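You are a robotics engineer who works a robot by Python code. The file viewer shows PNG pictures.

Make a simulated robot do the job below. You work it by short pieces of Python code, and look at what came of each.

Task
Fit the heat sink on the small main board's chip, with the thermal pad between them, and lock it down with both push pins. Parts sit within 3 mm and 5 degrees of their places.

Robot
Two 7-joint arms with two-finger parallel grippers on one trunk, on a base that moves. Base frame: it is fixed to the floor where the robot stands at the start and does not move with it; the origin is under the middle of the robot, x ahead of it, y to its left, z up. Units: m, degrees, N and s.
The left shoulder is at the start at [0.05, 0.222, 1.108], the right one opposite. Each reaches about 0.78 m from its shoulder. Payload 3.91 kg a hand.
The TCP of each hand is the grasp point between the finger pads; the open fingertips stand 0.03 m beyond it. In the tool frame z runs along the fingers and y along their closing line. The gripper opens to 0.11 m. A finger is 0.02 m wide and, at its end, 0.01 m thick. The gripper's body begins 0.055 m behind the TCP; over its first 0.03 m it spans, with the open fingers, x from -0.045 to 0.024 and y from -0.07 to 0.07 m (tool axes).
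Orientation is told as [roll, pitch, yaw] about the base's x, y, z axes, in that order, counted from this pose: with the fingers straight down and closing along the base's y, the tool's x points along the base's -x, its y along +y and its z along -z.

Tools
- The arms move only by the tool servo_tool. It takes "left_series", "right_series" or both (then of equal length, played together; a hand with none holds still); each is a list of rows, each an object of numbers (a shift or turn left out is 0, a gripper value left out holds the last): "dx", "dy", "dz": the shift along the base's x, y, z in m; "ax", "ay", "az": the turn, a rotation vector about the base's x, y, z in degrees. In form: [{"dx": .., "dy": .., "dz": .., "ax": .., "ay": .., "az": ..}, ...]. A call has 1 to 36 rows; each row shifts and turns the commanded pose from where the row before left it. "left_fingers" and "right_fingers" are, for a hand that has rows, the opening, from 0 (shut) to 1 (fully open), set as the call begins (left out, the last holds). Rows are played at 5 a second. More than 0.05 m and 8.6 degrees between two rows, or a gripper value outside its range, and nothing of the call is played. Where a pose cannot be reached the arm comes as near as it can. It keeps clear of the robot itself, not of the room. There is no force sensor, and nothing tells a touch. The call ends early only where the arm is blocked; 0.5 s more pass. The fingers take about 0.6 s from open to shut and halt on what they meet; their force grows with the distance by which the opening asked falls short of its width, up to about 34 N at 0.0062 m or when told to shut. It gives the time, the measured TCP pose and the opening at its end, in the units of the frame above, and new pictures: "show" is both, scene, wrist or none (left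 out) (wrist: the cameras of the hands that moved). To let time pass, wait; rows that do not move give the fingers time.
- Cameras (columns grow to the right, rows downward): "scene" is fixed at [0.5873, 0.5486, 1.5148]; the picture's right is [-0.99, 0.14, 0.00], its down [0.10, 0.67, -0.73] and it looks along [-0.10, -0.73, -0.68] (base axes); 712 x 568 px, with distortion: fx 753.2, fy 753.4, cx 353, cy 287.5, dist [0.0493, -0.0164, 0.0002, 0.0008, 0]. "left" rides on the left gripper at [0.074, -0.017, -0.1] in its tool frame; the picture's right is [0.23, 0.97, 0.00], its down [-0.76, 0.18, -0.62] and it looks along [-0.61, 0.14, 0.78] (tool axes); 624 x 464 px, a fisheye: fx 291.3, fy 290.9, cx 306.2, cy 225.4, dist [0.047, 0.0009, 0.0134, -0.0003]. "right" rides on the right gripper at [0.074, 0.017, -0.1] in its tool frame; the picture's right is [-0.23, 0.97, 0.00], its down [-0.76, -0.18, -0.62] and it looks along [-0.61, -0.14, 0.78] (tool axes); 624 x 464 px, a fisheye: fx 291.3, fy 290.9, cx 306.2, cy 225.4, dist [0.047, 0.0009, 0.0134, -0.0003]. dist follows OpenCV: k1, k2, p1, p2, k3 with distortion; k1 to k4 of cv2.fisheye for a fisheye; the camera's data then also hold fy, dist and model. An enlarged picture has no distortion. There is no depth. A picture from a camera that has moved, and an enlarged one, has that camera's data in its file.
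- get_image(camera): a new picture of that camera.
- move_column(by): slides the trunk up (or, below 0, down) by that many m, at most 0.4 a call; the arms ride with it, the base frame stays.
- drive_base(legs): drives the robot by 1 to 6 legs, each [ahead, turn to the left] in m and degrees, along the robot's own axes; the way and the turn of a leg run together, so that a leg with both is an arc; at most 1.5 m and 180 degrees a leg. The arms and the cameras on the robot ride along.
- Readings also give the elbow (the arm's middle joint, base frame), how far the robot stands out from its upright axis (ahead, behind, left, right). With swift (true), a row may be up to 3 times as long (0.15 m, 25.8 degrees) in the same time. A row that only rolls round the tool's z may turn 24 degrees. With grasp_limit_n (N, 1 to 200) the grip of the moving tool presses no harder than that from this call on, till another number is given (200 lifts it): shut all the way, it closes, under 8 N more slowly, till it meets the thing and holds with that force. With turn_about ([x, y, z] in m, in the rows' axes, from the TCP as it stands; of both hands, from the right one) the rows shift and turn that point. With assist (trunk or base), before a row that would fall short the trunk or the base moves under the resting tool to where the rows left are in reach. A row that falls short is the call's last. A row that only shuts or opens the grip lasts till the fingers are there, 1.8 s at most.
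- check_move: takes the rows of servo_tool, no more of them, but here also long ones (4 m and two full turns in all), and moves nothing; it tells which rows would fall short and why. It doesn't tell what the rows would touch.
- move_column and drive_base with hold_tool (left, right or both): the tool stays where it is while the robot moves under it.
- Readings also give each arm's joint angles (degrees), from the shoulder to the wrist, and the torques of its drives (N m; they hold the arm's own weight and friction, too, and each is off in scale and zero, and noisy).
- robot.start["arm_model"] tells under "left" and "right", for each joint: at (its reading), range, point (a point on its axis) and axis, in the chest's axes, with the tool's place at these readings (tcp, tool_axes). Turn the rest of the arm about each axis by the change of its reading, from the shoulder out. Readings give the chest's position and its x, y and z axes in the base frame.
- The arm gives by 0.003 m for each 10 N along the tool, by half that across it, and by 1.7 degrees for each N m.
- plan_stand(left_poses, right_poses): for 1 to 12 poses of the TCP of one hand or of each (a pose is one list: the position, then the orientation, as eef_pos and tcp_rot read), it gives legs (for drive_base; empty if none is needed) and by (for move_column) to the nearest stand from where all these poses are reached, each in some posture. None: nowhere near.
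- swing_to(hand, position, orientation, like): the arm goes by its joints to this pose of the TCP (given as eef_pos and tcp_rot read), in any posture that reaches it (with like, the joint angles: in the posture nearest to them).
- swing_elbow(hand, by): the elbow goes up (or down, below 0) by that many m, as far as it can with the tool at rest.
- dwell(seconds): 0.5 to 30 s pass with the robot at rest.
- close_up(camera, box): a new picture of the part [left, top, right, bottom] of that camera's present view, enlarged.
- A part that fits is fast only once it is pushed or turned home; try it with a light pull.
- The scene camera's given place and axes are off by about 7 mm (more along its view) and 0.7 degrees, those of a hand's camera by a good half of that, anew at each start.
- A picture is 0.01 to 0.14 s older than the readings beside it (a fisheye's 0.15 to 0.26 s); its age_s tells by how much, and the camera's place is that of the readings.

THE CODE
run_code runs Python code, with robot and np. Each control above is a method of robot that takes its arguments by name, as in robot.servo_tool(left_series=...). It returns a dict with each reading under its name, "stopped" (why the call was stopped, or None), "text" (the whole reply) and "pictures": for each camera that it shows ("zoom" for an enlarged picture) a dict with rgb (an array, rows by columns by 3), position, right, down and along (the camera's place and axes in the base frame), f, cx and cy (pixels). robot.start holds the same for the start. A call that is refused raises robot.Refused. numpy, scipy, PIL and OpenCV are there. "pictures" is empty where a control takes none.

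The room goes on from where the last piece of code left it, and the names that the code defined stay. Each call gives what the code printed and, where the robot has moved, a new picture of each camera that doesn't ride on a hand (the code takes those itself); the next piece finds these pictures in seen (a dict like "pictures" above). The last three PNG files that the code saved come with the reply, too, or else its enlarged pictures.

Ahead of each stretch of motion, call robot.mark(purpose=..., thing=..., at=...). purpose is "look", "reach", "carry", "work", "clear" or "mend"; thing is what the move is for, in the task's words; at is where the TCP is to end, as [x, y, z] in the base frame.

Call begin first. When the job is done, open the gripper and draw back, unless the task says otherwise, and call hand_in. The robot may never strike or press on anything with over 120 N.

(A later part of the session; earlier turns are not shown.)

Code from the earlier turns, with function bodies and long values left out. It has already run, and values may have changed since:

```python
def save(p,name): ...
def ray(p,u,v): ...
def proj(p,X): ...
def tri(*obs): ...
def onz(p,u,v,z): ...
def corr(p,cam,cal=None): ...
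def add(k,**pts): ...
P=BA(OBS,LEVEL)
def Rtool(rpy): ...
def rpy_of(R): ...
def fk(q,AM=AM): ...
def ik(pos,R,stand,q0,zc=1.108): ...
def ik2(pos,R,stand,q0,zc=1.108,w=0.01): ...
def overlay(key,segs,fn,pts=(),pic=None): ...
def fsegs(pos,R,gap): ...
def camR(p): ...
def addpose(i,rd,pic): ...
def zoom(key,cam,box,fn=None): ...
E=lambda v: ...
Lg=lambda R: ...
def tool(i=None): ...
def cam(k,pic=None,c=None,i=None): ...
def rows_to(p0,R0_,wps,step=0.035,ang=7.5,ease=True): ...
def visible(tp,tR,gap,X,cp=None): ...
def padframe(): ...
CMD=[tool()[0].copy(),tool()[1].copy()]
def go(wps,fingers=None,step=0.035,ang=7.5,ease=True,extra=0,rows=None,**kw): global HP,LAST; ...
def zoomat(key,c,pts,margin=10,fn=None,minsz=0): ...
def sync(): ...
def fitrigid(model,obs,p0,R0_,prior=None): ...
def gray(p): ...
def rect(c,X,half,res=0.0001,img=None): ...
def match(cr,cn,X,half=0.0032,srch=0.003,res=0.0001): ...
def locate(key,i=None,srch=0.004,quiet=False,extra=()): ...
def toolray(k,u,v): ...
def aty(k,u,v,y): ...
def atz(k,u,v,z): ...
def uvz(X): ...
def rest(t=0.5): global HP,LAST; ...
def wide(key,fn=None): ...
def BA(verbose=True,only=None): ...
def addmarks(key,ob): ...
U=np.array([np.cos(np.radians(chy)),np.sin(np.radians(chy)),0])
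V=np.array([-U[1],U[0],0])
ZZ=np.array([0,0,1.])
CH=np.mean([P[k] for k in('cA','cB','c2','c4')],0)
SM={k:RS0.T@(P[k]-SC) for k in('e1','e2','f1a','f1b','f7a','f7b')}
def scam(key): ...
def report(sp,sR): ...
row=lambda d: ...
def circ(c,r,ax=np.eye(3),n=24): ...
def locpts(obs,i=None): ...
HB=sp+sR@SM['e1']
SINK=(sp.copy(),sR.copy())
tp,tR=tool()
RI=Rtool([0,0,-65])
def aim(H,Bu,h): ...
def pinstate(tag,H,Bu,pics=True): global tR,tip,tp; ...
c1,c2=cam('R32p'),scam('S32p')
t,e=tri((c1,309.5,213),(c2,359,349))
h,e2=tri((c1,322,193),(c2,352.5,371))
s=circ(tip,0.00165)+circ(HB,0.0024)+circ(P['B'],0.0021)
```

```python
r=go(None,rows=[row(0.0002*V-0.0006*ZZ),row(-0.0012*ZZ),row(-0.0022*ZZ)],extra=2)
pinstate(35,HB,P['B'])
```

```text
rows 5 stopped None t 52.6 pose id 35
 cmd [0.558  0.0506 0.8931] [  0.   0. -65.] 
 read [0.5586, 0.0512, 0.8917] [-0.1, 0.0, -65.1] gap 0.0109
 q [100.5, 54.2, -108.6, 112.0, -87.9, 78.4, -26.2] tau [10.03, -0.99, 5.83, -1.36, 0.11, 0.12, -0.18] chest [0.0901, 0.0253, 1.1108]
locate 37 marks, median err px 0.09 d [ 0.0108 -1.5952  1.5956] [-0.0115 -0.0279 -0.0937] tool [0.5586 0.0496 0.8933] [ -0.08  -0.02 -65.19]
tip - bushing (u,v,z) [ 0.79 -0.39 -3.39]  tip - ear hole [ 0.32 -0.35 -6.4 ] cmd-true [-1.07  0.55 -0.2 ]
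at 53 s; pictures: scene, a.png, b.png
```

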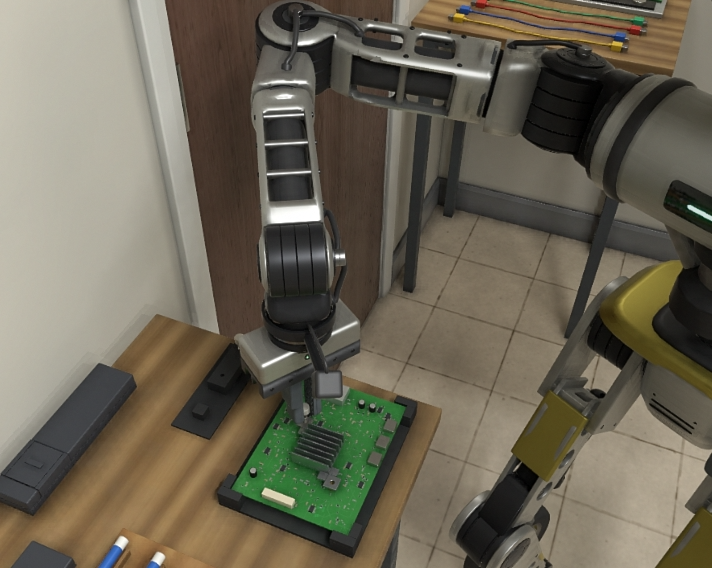

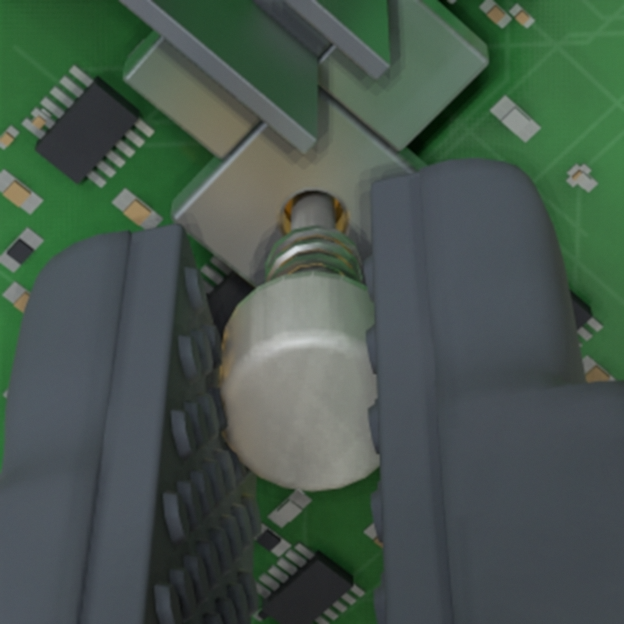

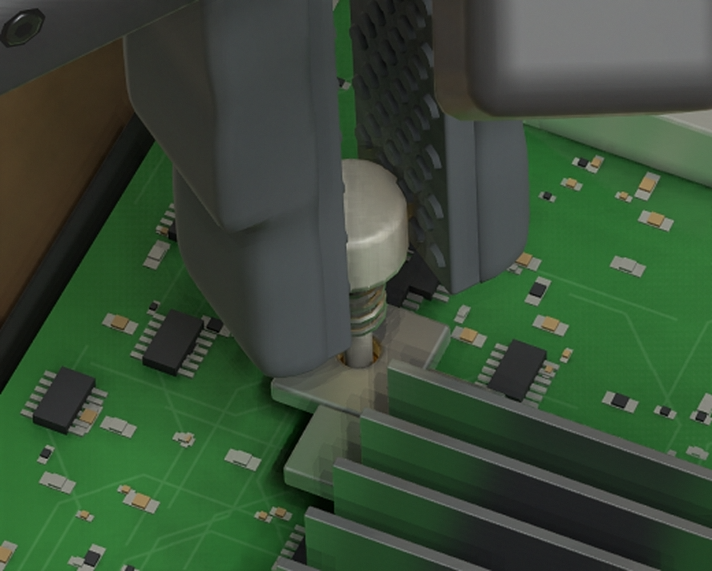

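```python
robot.mark(purpose='work',thing='first push pin',at=[float(v) for v in tp-0.009*ZZ])
r=go(None,rows=[row(-0.0017*ZZ)]*3,extra=2)
pinstate(36,HB,P['B'])
```

```text
rows 5 stopped None t 53.7 pose id 36
 cmd [0.558  0.0506 0.888 ] [  0.   0. -65.] 
 read [0.559, 0.0517, 0.8886] [-0.1, 0.0, -65.1] gap 0.0109
 q [99.9, 54.1, -108.8, 111.9, -88.5, 77.9, -26.1] tau [10.11, -1.07, 5.78, -1.05, 0.08, 0.1, -0.17] chest [0.0901, 0.0252, 1.1108]
locate 37 marks, median err px 0.08 d [-0.513  -2.0556 -0.0411] [ 0.0145 -0.0898 -0.0719] tool [0.5585 0.0496 0.8886] [ -0.01  -0.02 -65.17]
tip - bushing (u,v,z) [ 0.7  -0.36 -8.13]  tip - ear hole [  0.23  -0.33 -11.14] cmd-true [-0.94  0.58 -0.56]
at 54 s; pictures: scene, a.png, b.png
```

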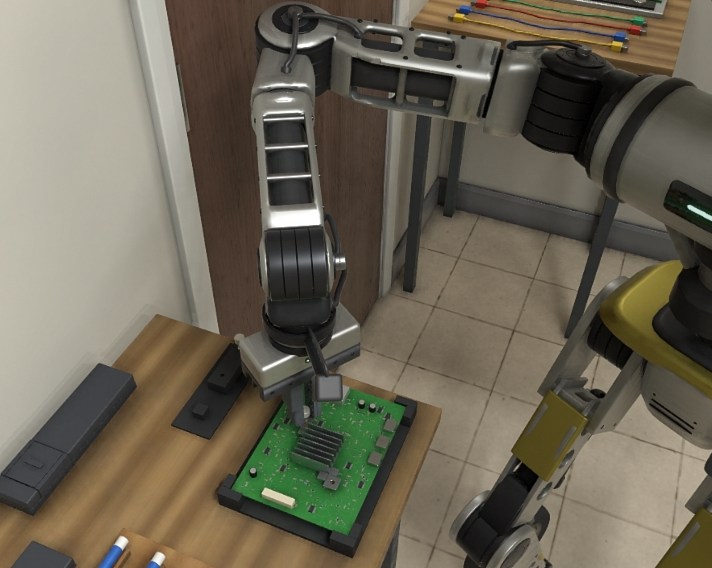

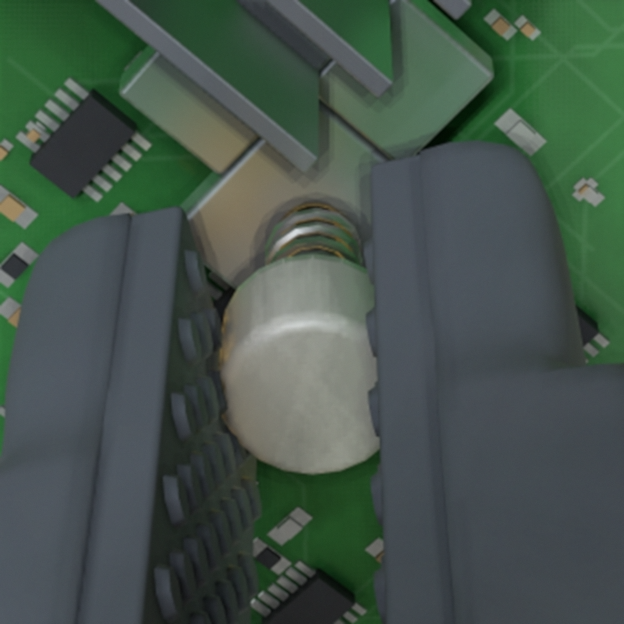

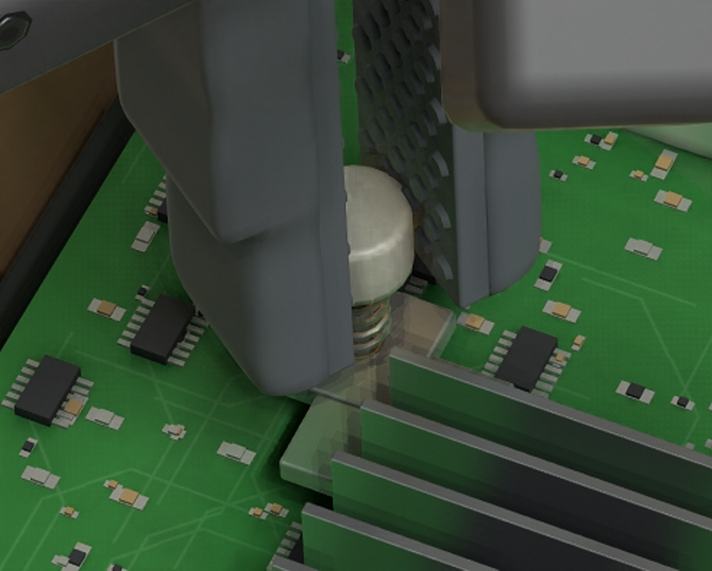

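```python
r=go(None,rows=[row(-0.0015*ZZ)]*2,extra=2)
pinstate(37,HB,P['B'])
```

```text
rows 4 stopped None t 54.6 pose id 37
 cmd [0.558  0.0506 0.885 ] [  0.   0. -65.] 
 read [0.5581, 0.0525, 0.8881] [0.0, 0.0, -65.1] gap 0.0109
 q [99.8, 54.0, -108.7, 111.9, -88.6, 77.8, -26.0] tau [7.9, -0.96, 4.19, -1.54, -0.07, -0.06, -0.17] chest [0.0901, 0.0261, 1.1122]
locate 36 marks, median err px 0.1 d [ 0.0588 -2.3479  0.571 ] [ 0.0343 -0.0718 -0.058 ] tool [0.5582 0.0502 0.8887] [  0.08   0.   -65.16]
tip - bushing (u,v,z) [ 0.18 -0.01 -8.01]  tip - ear hole [ -0.28   0.02 -11.03] cmd-true [-0.4   0.31 -3.67]
at 55 s; pictures: scene, a.png, b.png
```

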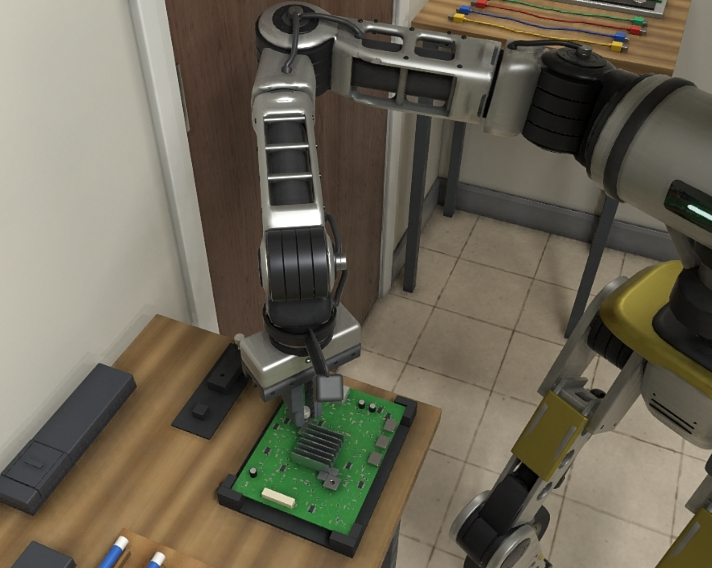

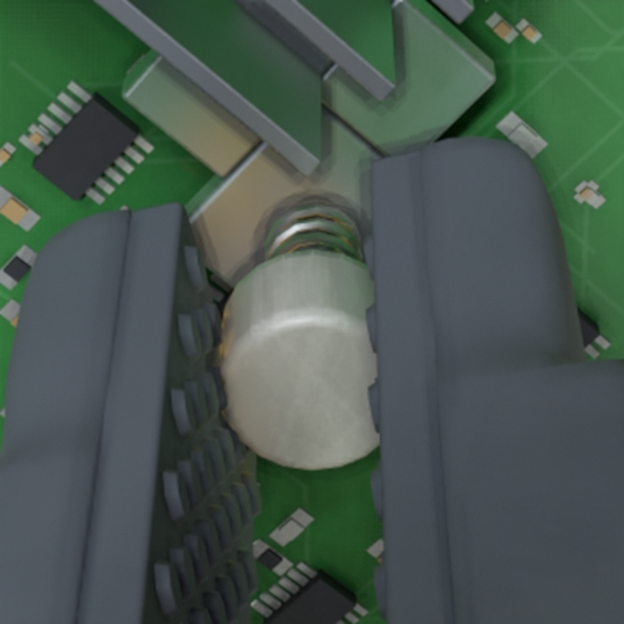

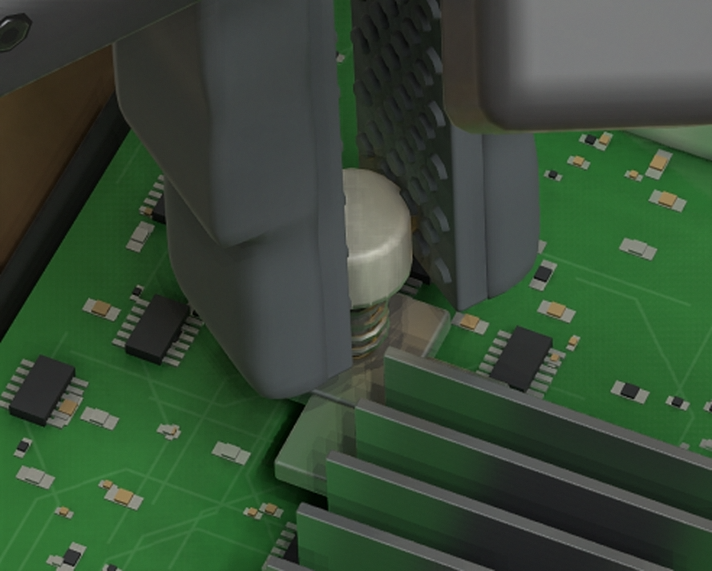

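```python
r=go(None,rows=[row(-0.0015*ZZ)]*2,extra=2)
pinstate(38,HB,P['B'])
```

```text
rows 4 stopped None t 55.5 pose id 38
 cmd [0.558  0.0506 0.882 ] [  0.   0. -65.] 
 read [0.5581, 0.0526, 0.8881] [0.1, -0.1, -65.1] gap 0.0109
 q [99.8, 53.9, -108.7, 111.8, -88.7, 77.9, -25.9] tau [6.23, -1.61, 3.0, -1.38, -0.02, -0.57, -0.17] chest [0.0898, 0.0259, 1.1122]
locate 36 marks, median err px 0.09 d [-0.0247 -2.3954  0.5673] [ 0.0107 -0.055  -0.0755] tool [0.5581 0.0502 0.8887] [  0.15  -0.11 -65.18]
tip - bushing (u,v,z) [ 0.21 -0.01 -8.02]  tip - ear hole [ -0.25   0.02 -11.03] cmd-true [-0.3   0.31 -6.67]
at 56 s; pictures: scene, a.png, b.png
```

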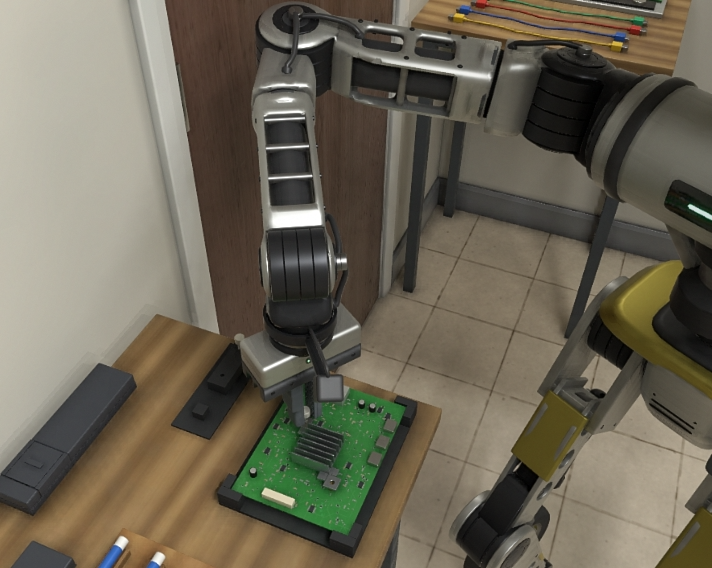

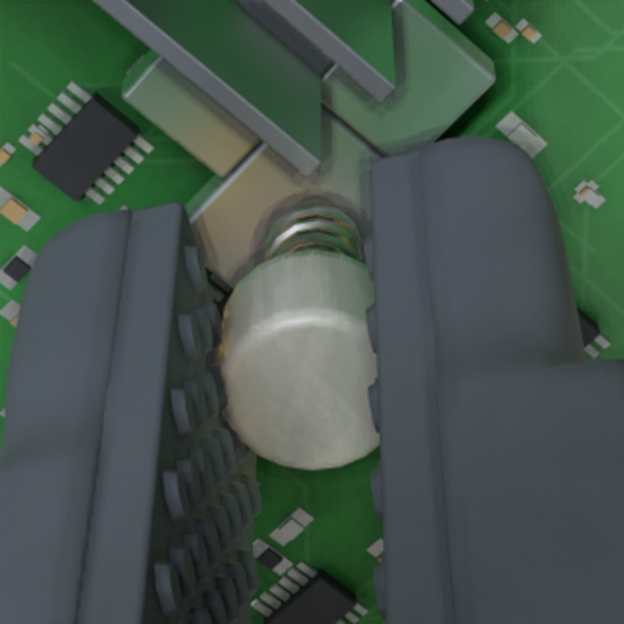

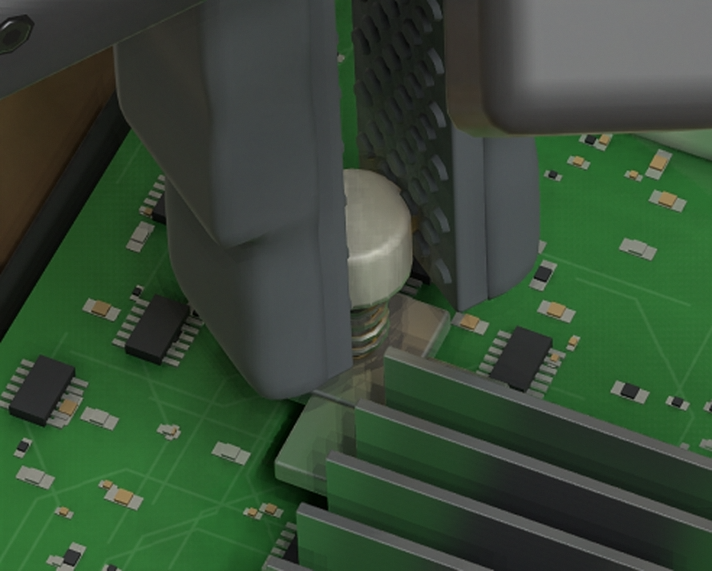

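```python
r=go(None,rows=[row(0.003*ZZ)]*3+[row(0.0005*ZZ)],extra=2)
pinstate(39,HB,P['B'])
```

```text
rows 6 stopped None t 56.8 pose id 39
 cmd [0.558  0.0506 0.8915] [  0.   0. -65.] 
 read [0.5588, 0.0505, 0.8911] [-0.1, -0.1, -65.1] gap 0.0109
 q [100.0, 54.0, -108.5, 112.0, -88.4, 78.3, -26.0] tau [10.85, -0.59, 6.23, -1.01, 0.16, 0.05, -0.19] chest [0.0916, 0.0265, 1.1127]
locate 37 marks, median err px 0.17 d [-0.6531 -0.1555 -2.0866] [ 0.0143 -0.0524 -0.0667] tool [0.5581 0.0503 0.889 ] [ -0.05  -0.11 -65.17]
tip - bushing (u,v,z) [ 0.09 -0.01 -7.67]  tip - ear hole [ -0.37   0.02 -10.68] cmd-true [-0.29  0.15  2.48]
at 57 s; pictures: scene, a.png, b.png
```

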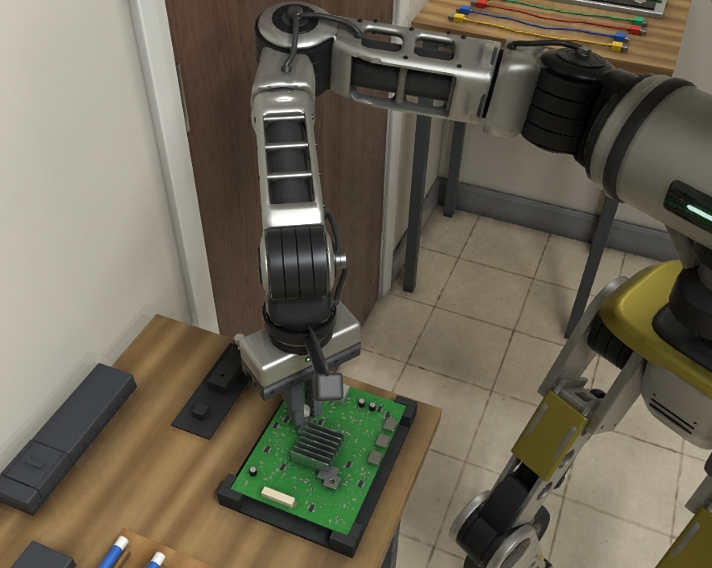

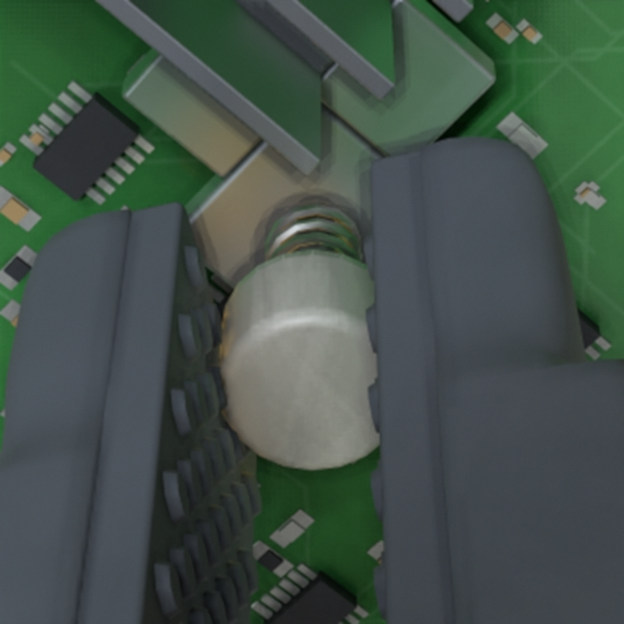

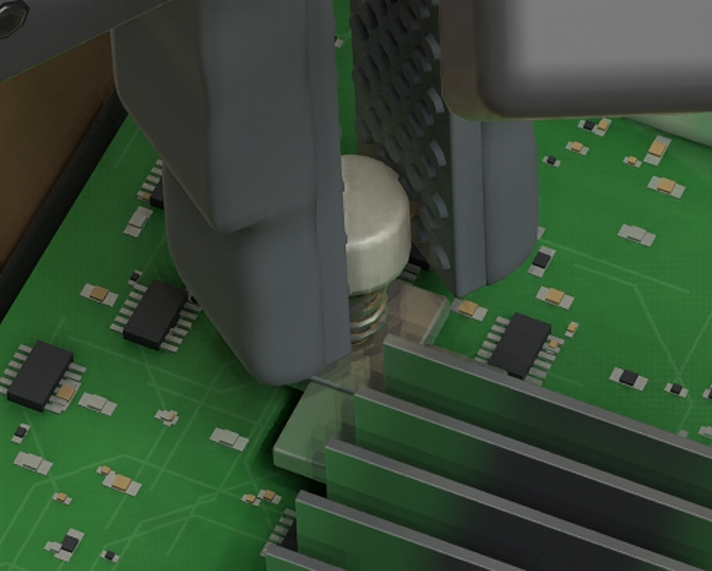

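```python
r=go(None,rows=[row(-0.002*ZZ),row(-0.0016*ZZ)],extra=1)
robot.mark(purpose='clear',thing='first push pin',at=[float(v) for v in CMD[0]+0.025*ZZ])
r=go(None,rows=[dict(dx=0.0)],fingers=0.2)
pinstate(41,HB,P['B'])
c2=scam('S41p')
zoomat('S41b','scene',[P['A'],P['B'],CH+0.08*U,CH-0.07*U],30,'c.png');c2=scam('S41b')
```

```text
rows 3 stopped None t 57.5 pose id 40
 cmd [0.558  0.0506 0.8879] [  0.   0. -65.] 
 read [0.5591, 0.0507, 0.8886] [0.0, 0.0, -65.1] gap 0.0109
 q [99.7, 54.0, -108.6, 111.9, -88.6, 78.0, -26.0] tau [9.5, -1.1, 5.74, -1.22, 0.11, -0.1, -0.18] chest [0.0914, 0.0265, 1.1128]
rows 1 stopped None t 58.1 pose id 41
 cmd [0.558  0.0506 0.8879] [  0.   0. -65.] 
 read [0.5591, 0.0508, 0.8887] [0.0, 0.0, -65.1] gap 0.0216
 q [99.8, 54.0, -108.5, 111.9, -88.6, 78.1, -26.0] tau [10.02, -0.82, 5.83, -1.04, 0.14, 0.02, -0.19] chest [0.0915, 0.0265, 1.1127]
locate 37 marks, median err px 0.09 d [-0.8915 -0.5505 -0.0154] [-0.0448 -0.0049 -0.109 ] tool [0.5582 0.0502 0.8887] [ -0.01  -0.04 -65.21]
tip - bushing (u,v,z) [ 0.16  0.   -8.  ]  tip - ear hole [ -0.3    0.03 -11.01] cmd-true [-0.4   0.2  -0.79]
scene fix 5 [-1.6766 -0.442 ]
scene fix 45 [-0.7101 -0.4944]
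at 58 s; pictures: scene, a.png, b.png, c.png
```

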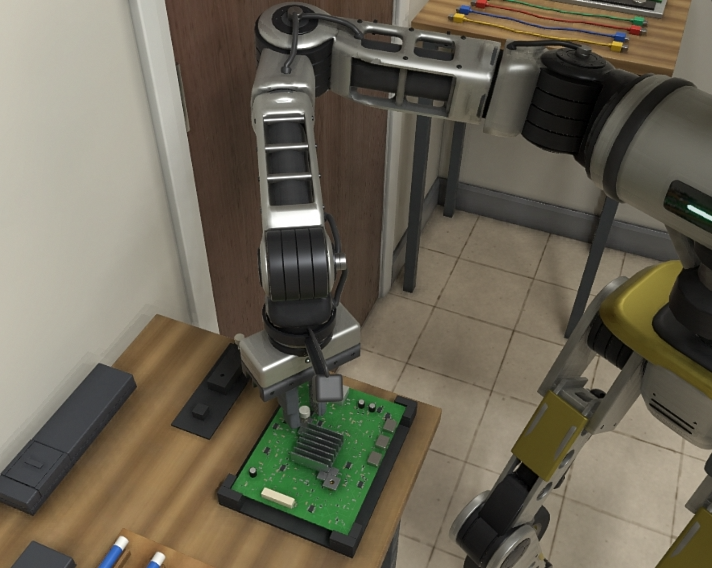

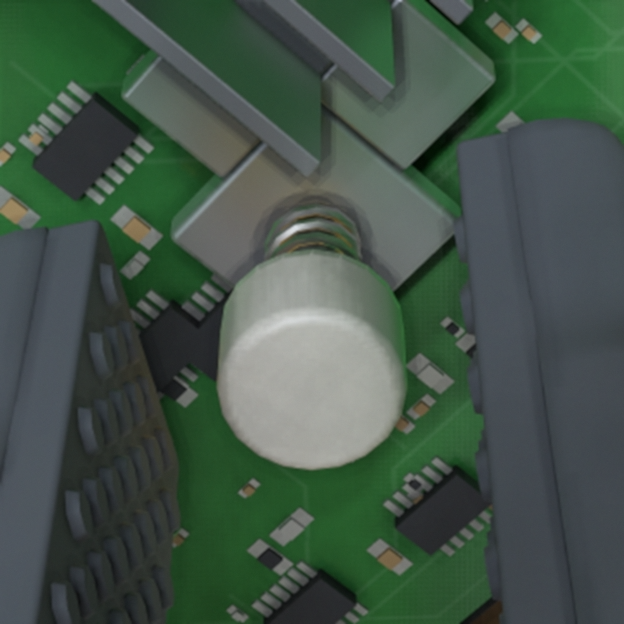

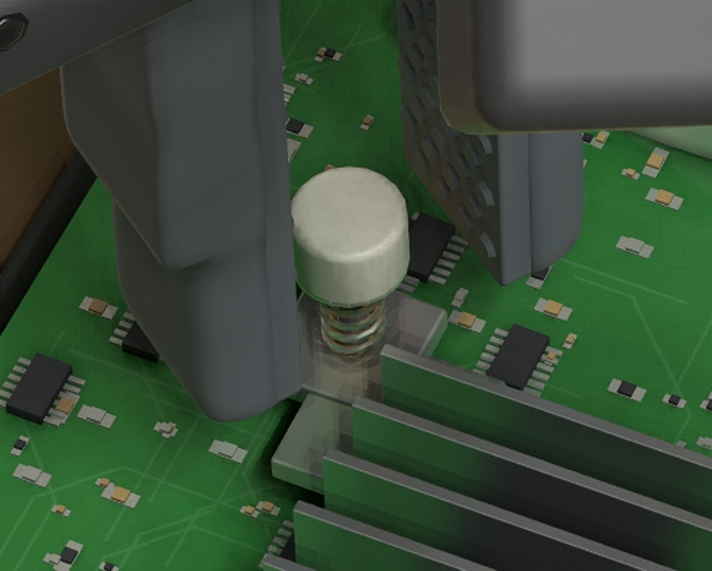

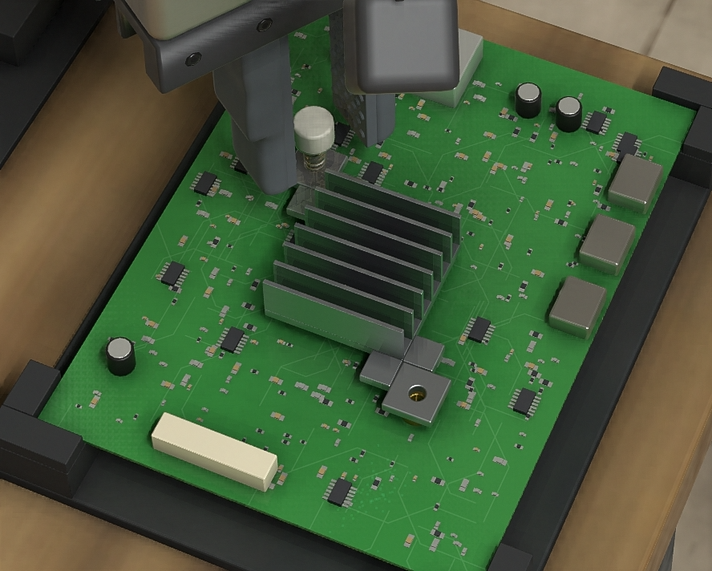

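```python
GP=P['pin1']+(0.03-0.009)*ZZ
robot.mark(purpose='reach',thing='second push pin',at=[float(v) for v in GP])
CMD[0]=CMD[0]+np.array([0.0002,-0.0002,0.0004])
wps=[(CMD[0]+[0.0005,-0.001,0.019],RI),(np.array([0.588,-0.008,0.912]),RI),(GP+[-0.002,0.004,0.024],RI),(GP+[0,0,0.017],RI)]
r=go(wps,step=0.02,extra=2)
zoomat('R42k','right',[P[k] for k in('pin1','k1','k2','k3','t3')],14,'a.png')
zoomat('S42k','scene',[P['pin2'],P['pin1'],P['k1']],22,'b.png')
zoomat('S42s','scene',[SINK[0]+SINK[1]@SM[k] for k in SM]+[P['B']+0.025*ZZ],10,'c.png')
```

```text
rows 12 stopped None t 60.6 pose id 42
 cmd [ 0.6243 -0.0745  0.896 ] [  0.   0. -65.] 
 read [0.625, -0.0746, 0.895] [0.0, 0.0, -65.1] gap 0.0216
 q [100.2, 74.6, -107.1, 107.3, -89.5, 82.4, -50.5] tau [7.67, -1.34, 5.85, -1.09, 0.06, 0.01, -0.16] chest [0.0914, 0.0266, 1.1127]
at 61 s; pictures: scene, a.png, b.png, c.png
```

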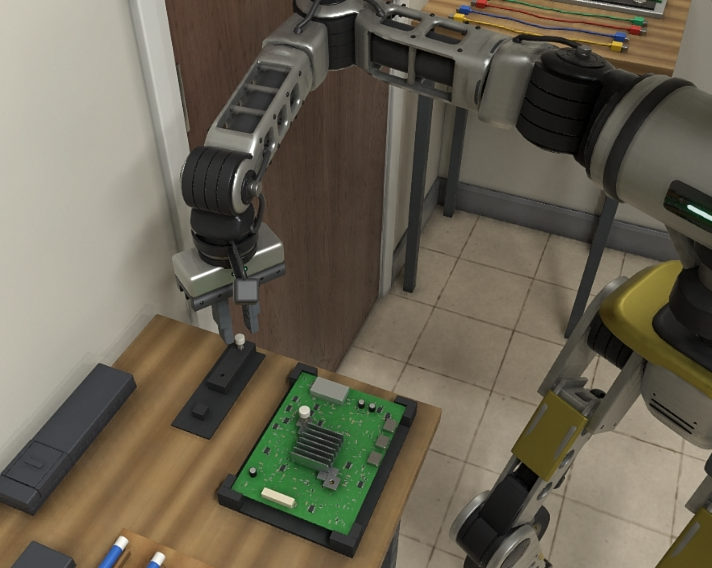

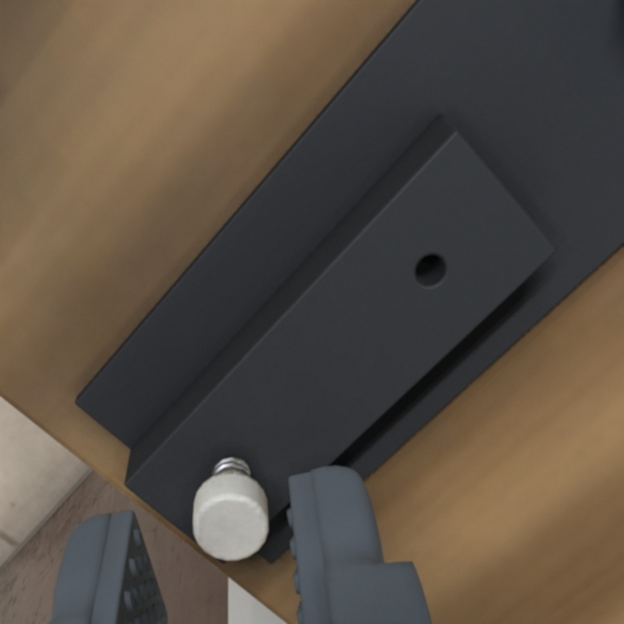

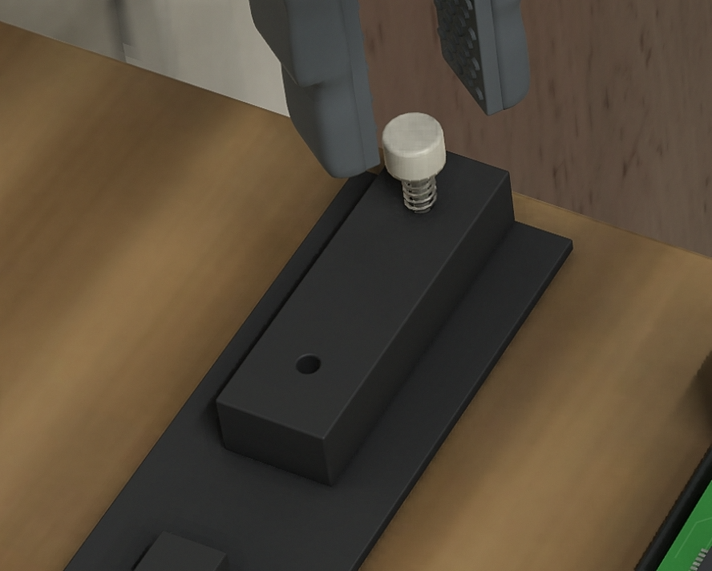

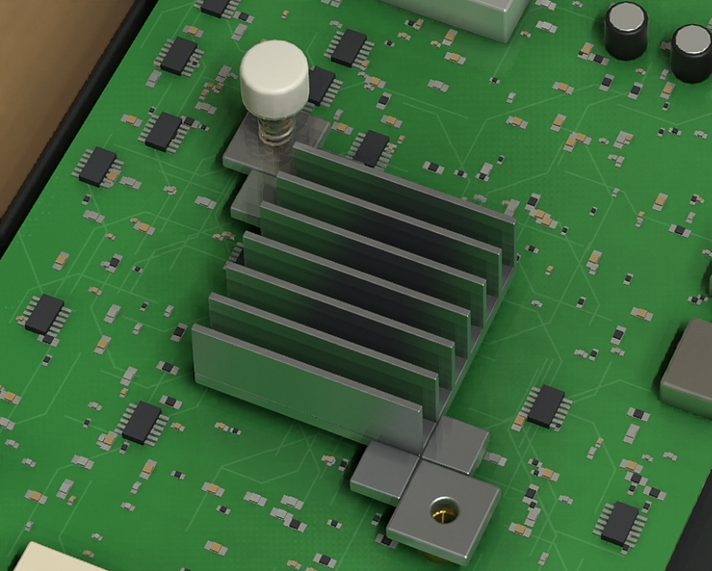

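```python
locpts([('R42k','t3',75,402),('R42k','k3',125,484),('R42k','k1',457,132),('R42k','k2',555,248),('R42k','pin1',230.5,529)])
tp,tR=tool();print('pin in tool',tR.T@(P['pin1']-tp)*1000)
c2=scam('S42s')
sp,sR=fitrigid(SM,[(c2,'e2',444,510),(c2,'f1b',421,408),(c2,'f7b',514,219),(c2,'f1a',193,326),(c2,'f7a',294,144)],*SINK,prior=[0.002,0.002,0.0002,0.004,0.004,0.02])
report(sp,sR);HA=sp+sR@SM['e2']
sync()
r=go([(GP,RI)],step=0.006,extra=2)
zoomat('R43k','right',[P[k] for k in('pin1','k1','k2','k3','t3')],14,'a.png')
```

```text
locpts [ 0.3  0.1 -0.1 -0.7 -0.1 -0.9  0.4  2.7 -1.4 -0.6] d [-1.355   0.31    0.2799] tool [ 0.6236 -0.0743  0.8953] [ -0.     0.02 -65.13]
pin in tool [-0.4404  0.5075 37.3282]
scene fix 42 [-1.244  -0.6332]
fit res [ 0.6 -0.4 -0.9 -0.8  1.2  0.9 -0.4  0.4 -0.6 -0.2  0.  -0.  -0.  -0.4 -0.1  0. ]
e2 - A [ 0.08 -0.59  3.35]
e1 - B [ 0.54 -0.03  3.07]
[  0.13   0.13 -30.11] -30.61299623039025
sync [-0.6367  0.1736 -0.6716] [ 0.019   0.0136 -0.1272]
rows 6 stopped None t 61.9 pose id 43
 cmd [ 0.6243 -0.0745  0.879 ] [  0.   0. -65.] 
 read [0.6246, -0.0742, 0.8788] [-0.1, 0.0, -65.1] gap 0.0216
 q [98.3, 74.3, -107.7, 107.0, -90.7, 80.0, -50.4] tau [8.18, -0.97, 6.0, -0.78, 0.15, 0.05, -0.2] chest [0.0915, 0.0265, 1.1127]
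at 62 s; pictures: scene, a.png
```

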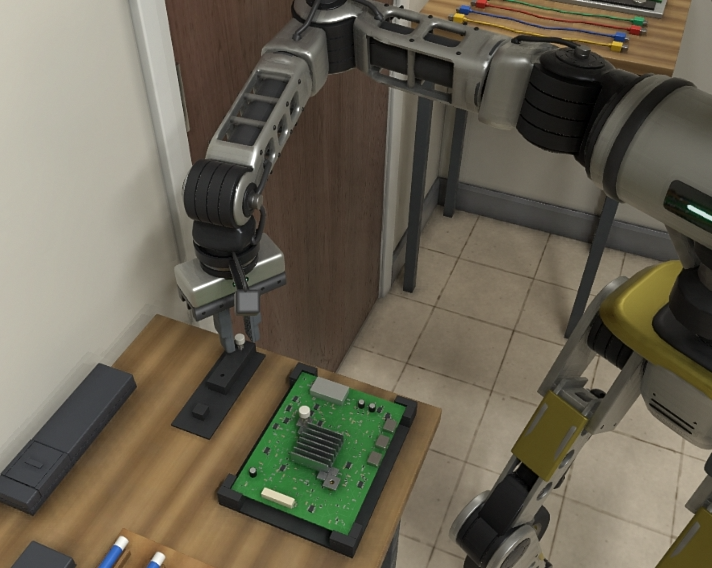

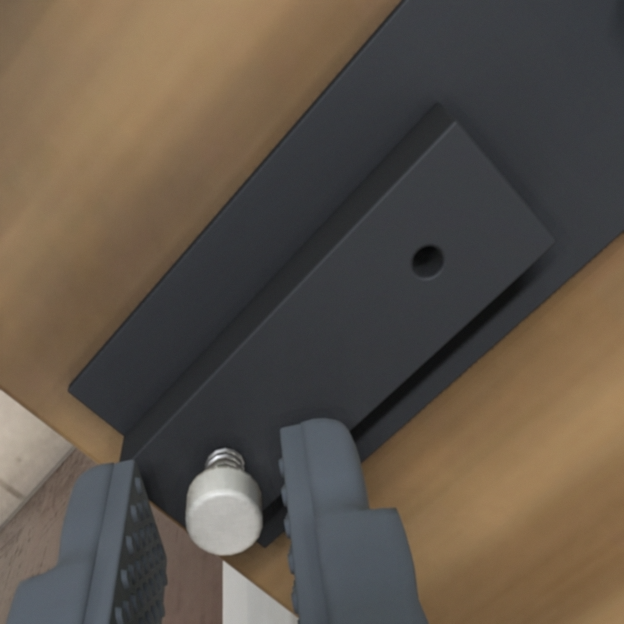

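```python
locpts([('R43k','t3',67,390),('R43k','k1',456,122),('R43k','k2',554,241),('R43k','pin1',224,522)])
tp,tR=tool();pt=tR.T@(P['pin1']-tp);print('pin in tool',pt*1000)
assert abs(pt[1])<0.001
r=go(None,rows=[dict(dx=0.0)],fingers=0.0,grasp_limit_n=30)
assert 0.009<r['right_finger_gap']<0.013
TIP=np.array([pt[0],0.00005,pt[2]+0.03137]);sync0=tp.copy();CMD[0]=tp.copy();CMD[1]=tR.copy()
T=aim(HA,P['A'],0.0035);print(T)
robot.mark(purpose='carry',thing='second push pin',at=[float(v) for v in T])
# straight out of the holder, then over the board, passing the first pin on the robot's side
p0=CMD[0].copy()
up=rows_to(p0,CMD[1],[(p0+0.017*ZZ,CMD[1])],0.006,ease=False)
wps=[(p0+[-0.006,0.006,0.038],RI),(np.array([0.575,-0.015,0.929]),RI),(np.array([0.535,0.06,0.930]),RI),(np.array([0.535,0.113,0.924]),RI),(T+[0,0,0.009],RI),(T,RI)]
rest_=rows_to(p0+0.017*ZZ,CMD[1],wps,0.019)
rows=up+rest_;pp=p0+np.cumsum([[w['dx'],w['dy'],w['dz']] for w in rows],0);print(np.c_[pp,pp[:,2]-TIP[2]])
print(robot.check_move(right_series=rows)['text'])
```

```text
locpts [ 0.8 -1.  -0.2 -1.1  0.9  0.9 -2.2  0.7] d [-0.4096 -0.4697  1.2408] tool [ 0.6242 -0.0747  0.88  ] [ -0.06   0.   -65.07]
pin in tool [ 0.1466  0.194  22.0891]
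rows 1 stopped None t 62.8 pose id 44
 cmd [ 0.6243 -0.0745  0.879 ] [  0.   0. -65.] 
 read [0.6246, -0.0742, 0.8789] [0.0, 0.0, -64.7] gap 0.0107
 q [98.2, 74.3, -107.7, 107.0, -90.7, 80.1, -50.8] tau [7.73, -1.07, 5.88, -0.98, 0.13, 0.09, -0.12] chest [0.0915, 0.0265, 1.1127]
[0.5382 0.1288 0.9041]
[[ 0.6242 -0.0747  0.8857  0.8322]
 [ 0.6242 -0.0747  0.8914  0.8379]
 [ 0.6242 -0.0747  0.897   0.8436]
 [ 0.6222 -0.0728  0.9076  0.8542]
 [ 0.6162 -0.0665  0.9195  0.8661]
 [ 0.6059 -0.0549  0.924   0.8705]
 [ 0.5931 -0.0394  0.927   0.8735]
 [ 0.5804 -0.0228  0.9286  0.8752]
 [ 0.5696 -0.0072  0.9292  0.8757]
 [ 0.5581  0.0085  0.9295  0.8761]
 [ 0.5471  0.0247  0.9298  0.8763]
 [ 0.5387  0.0414  0.9299  0.8765]
 [ 0.535   0.0585  0.93    0.8765]
 [ 0.535   0.0768  0.9293  0.8759]
 [ 0.535   0.0959  0.9272  0.8738]
 [ 0.535   0.1136  0.9239  0.8704]
 [ 0.5382  0.1288  0.9133  0.8599]
 [ 0.5382  0.1288  0.9041  0.8507]]
every row is in reach
at 63 s; pictures: scene
```

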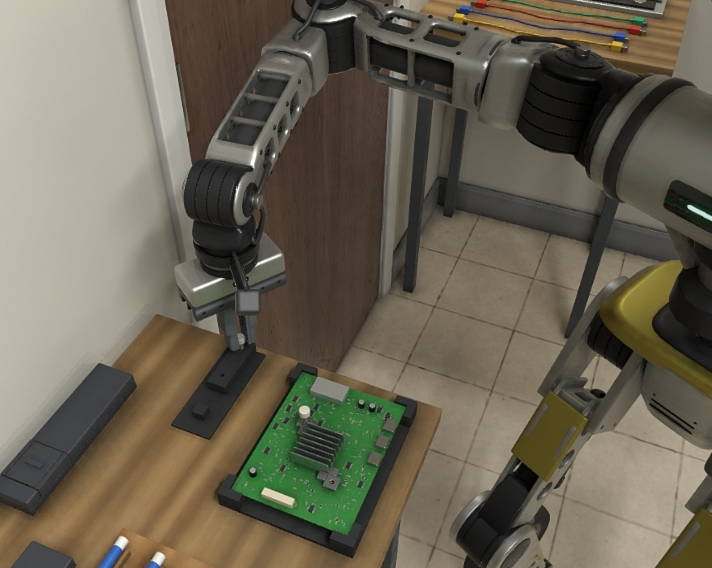

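```python
last=rows[-1];rows2=rows[:-1]+[{k:v*0.68 for k,v in last.items()},{k:v*0.32 for k,v in last.items()}]
r=go(None,rows=rows2,extra=3)
def pinstate(tag,H,Bu,pics=True):
    global tp,tR,tip
    zoomat('R%sw'%tag,'right',[H+[a,b,0] for a in(-.055,.06) for b in(-.06,.025)],5);locate('R%sw'%tag)
    tp,tR=tool();tip=tp+tR@TIP
    print('tip - bushing (u,v,z)',(uvz(tip)-uvz(Bu)).round(2),' tip - ear hole',(uvz(tip)-uvz(H)).round(2),'cmd-true',(uvz(CMD[0])-uvz(tp)).round(2))
    if pics:
        zoomat('R%sp'%tag,'right',[tp+0.02*tR[:,2],H],22,'a.png')
        zoomat('S%sp'%tag,'scene',[tp+0.025*tR[:,2],H],22,'b.png')
pinstate(45,HA,P['A'])
```

```text
rows 22 stopped None t 67.3 pose id 45
 cmd [0.5382 0.1288 0.9041] [  0.   0. -65.] 
 read [0.5393, 0.129, 0.9014] [-0.1, 0.0, -64.8] gap 0.0107
 q [101.1, 38.9, -107.3, 104.1, -84.0, 78.0, -19.8] tau [11.99, -0.2, 6.13, -1.5, 0.2, 0.12, -0.22] chest [0.091, 0.0264, 1.1086]
locate 29 marks, median err px 0.15 d [-0.3209 -0.9443  0.1287] [-0.0132 -0.0743 -0.0228] tool [0.539  0.1281 0.9015] [ -0.04  -0.04 -64.82]
tip - bushing (u,v,z) [ 1.05 -0.45  4.24]  tip - ear hole [0.97 0.14 0.89] cmd-true [-1.02  0.22  2.61]
at 67 s; pictures: scene, a.png, b.png
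```

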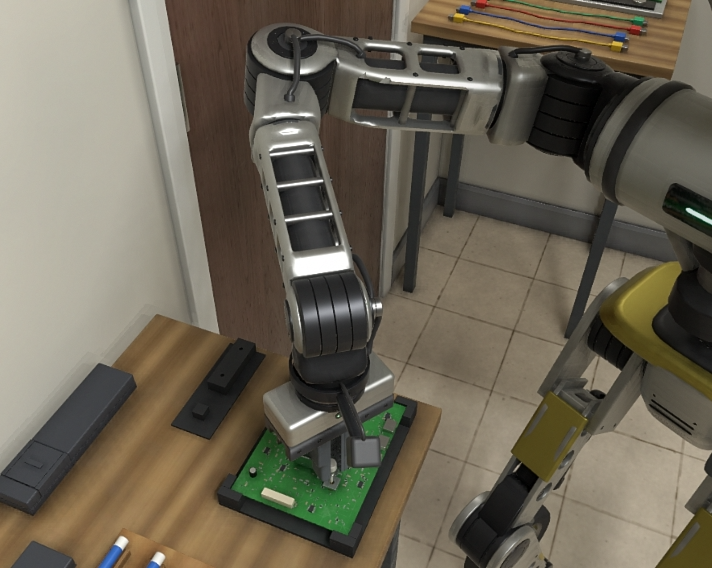

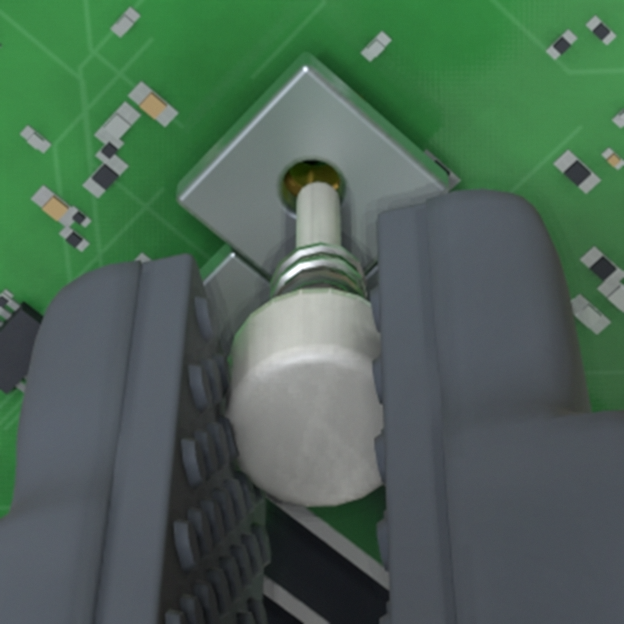

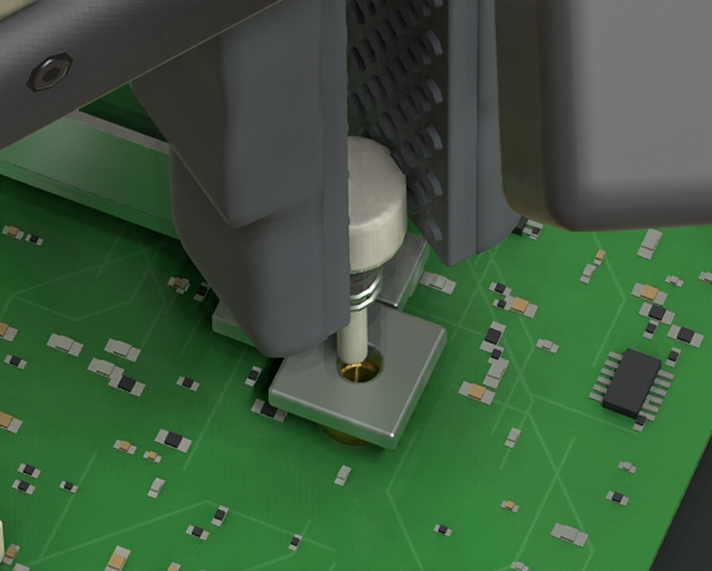

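```python
c1,c2=cam('R45p'),scam('S45p')
print('pred tip',proj(c1,tip),proj(c2,tip),'pred hole',proj(c1,HA),proj(c2,HA))
t,e=tri((c1,319.5,202),(c2,352,353));h,e2=tri((c1,311,188),(c2,360.5,364));print(uvz(t)-uvz(P['A']),e,uvz(h)-uvz(P['A']),e2)
print('tip in tool',tR.T@(t-tp)*1000,TIP*1000,'ray at z',atz('R45p',319.5,202,TIP[2])*1000,'head',atz('R45p',312,432,TIP[2]-0.03137)*1000)
s=circ(tip,0.00165)+circ(HA,0.0024)
overlay('R45p',s,'a.png',pic=c1);overlay('S45p',s,'b.png',pic=c2)
```

```text
scene fix 12 [-1.3651 -1.0025]
pred tip [[320.6491 201.6747]] [[350.6586 354.8265]] pred hole [[309.7378 189.2695]] [[359.6354 361.4757]]
[ 0.7874 -0.2672  5.0008] [np.float64(0.029189059628964415), np.float64(0.029189059629124815)] [-0.0152 -0.4211  3.3169] [np.float64(0.10610463041114675), np.float64(0.10610463041109255)]
tip in tool [ 0.471   0.0534 52.7016] [ 0.1466  0.05   53.4591] ray at z [ 0.1403 -0.0385 53.4591] head [-0.1934 -0.5126 22.0891]
at 67 s; pictures: a.png, b.png
```

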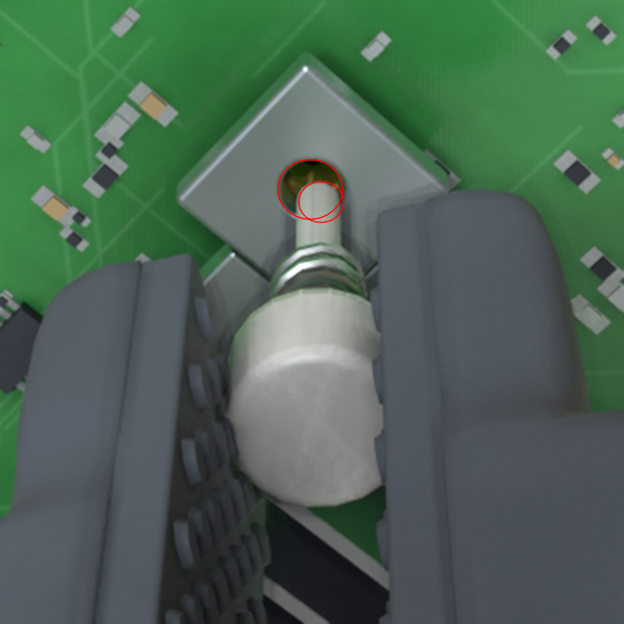

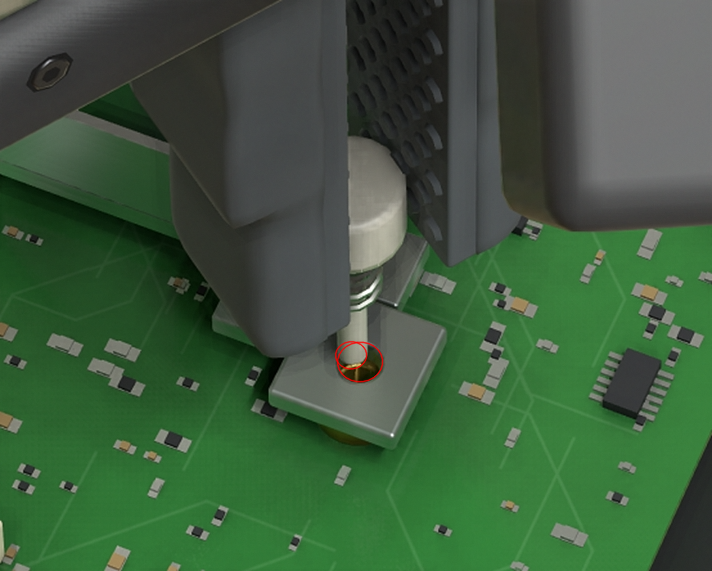

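```python
TIP=np.array([0.0002,0.0,0.0533])
r=go(None,rows=[row(-0.0007*U+0.0002*V-0.0007*ZZ)],extra=2)
pinstate(46,HA,P['A'])
```

```text
rows 3 stopped None t 68.0 pose id 46
 cmd [0.5377 0.1293 0.9034] [  0.   0. -65.] 
 read [0.5382, 0.1297, 0.9021] [0.0, 0.0, -64.8] gap 0.0107
 q [101.1, 38.6, -107.3, 104.1, -83.9, 78.0, -19.6] tau [11.07, -0.71, 5.95, -1.68, 0.13, 0.04, -0.2] chest [0.091, 0.0264, 1.1086]
locate 29 marks, median err px 0.11 d [-0.0227 -0.7604  0.0871] [-0.0104 -0.0309 -0.0424] tool [0.5382 0.1289 0.9022] [  0.02  -0.02 -64.84]
tip - bushing (u,v,z) [-0.14 -0.06  5.06]  tip - ear hole [-0.22  0.54  1.71] cmd-true [-0.58  0.07  1.25]
at 68 s; pictures: scene, a.png, b.png
```

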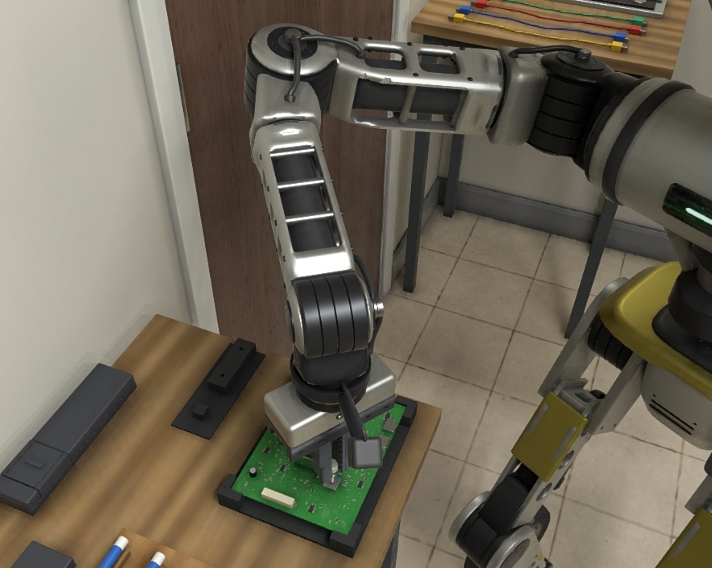

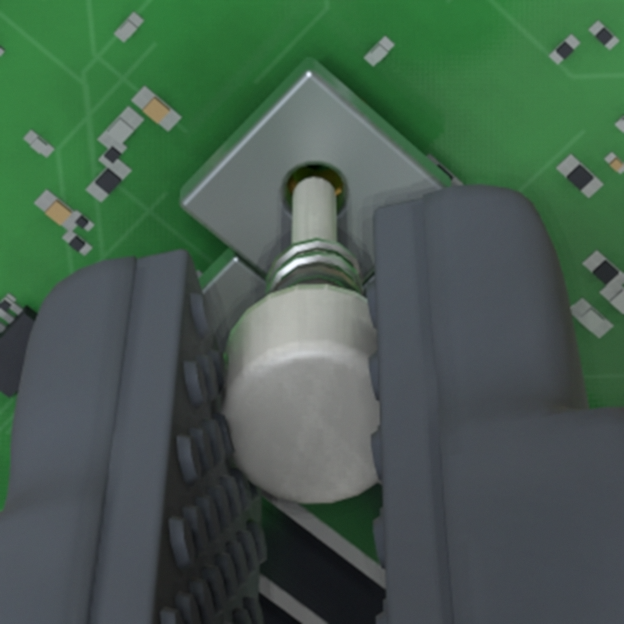

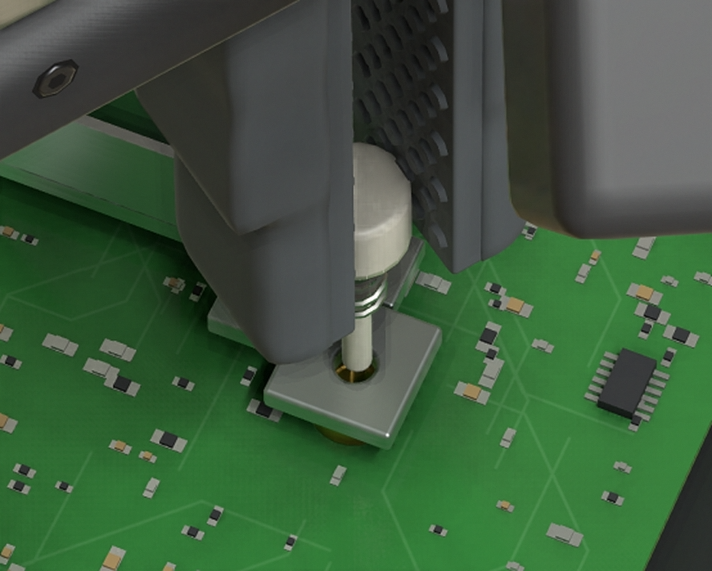

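```python
r=go(None,rows=[row(-0.0012*ZZ),row(-0.0018*ZZ),row(-0.0018*ZZ),row(-0.0016*ZZ),row(-0.0012*ZZ)],extra=2)
pinstate(47,HA,P['A'])
```

```text
rows 7 stopped None t 69.5 pose id 47
 cmd [0.5377 0.1293 0.8958] [  0.   0. -65.] 
 read [0.539, 0.1298, 0.895] [0.0, 0.0, -64.8] gap 0.0107
 q [100.3, 38.5, -107.6, 103.9, -84.7, 77.3, -19.7] tau [11.45, -0.63, 5.82, -1.42, 0.14, 0.06, -0.17] chest [0.091, 0.0264, 1.1086]
locate 29 marks, median err px 0.13 d [-0.0258 -0.8334  0.0157] [-0.0264 -0.0199 -0.0095] tool [0.539 0.129 0.895] [  0.01  -0.03 -64.81]
tip - bushing (u,v,z) [ 0.53  0.36 -2.11]  tip - ear hole [ 0.45  0.95 -5.46] cmd-true [-1.25 -0.36  0.82]
at 70 s; pictures: scene, a.png, b.png
```

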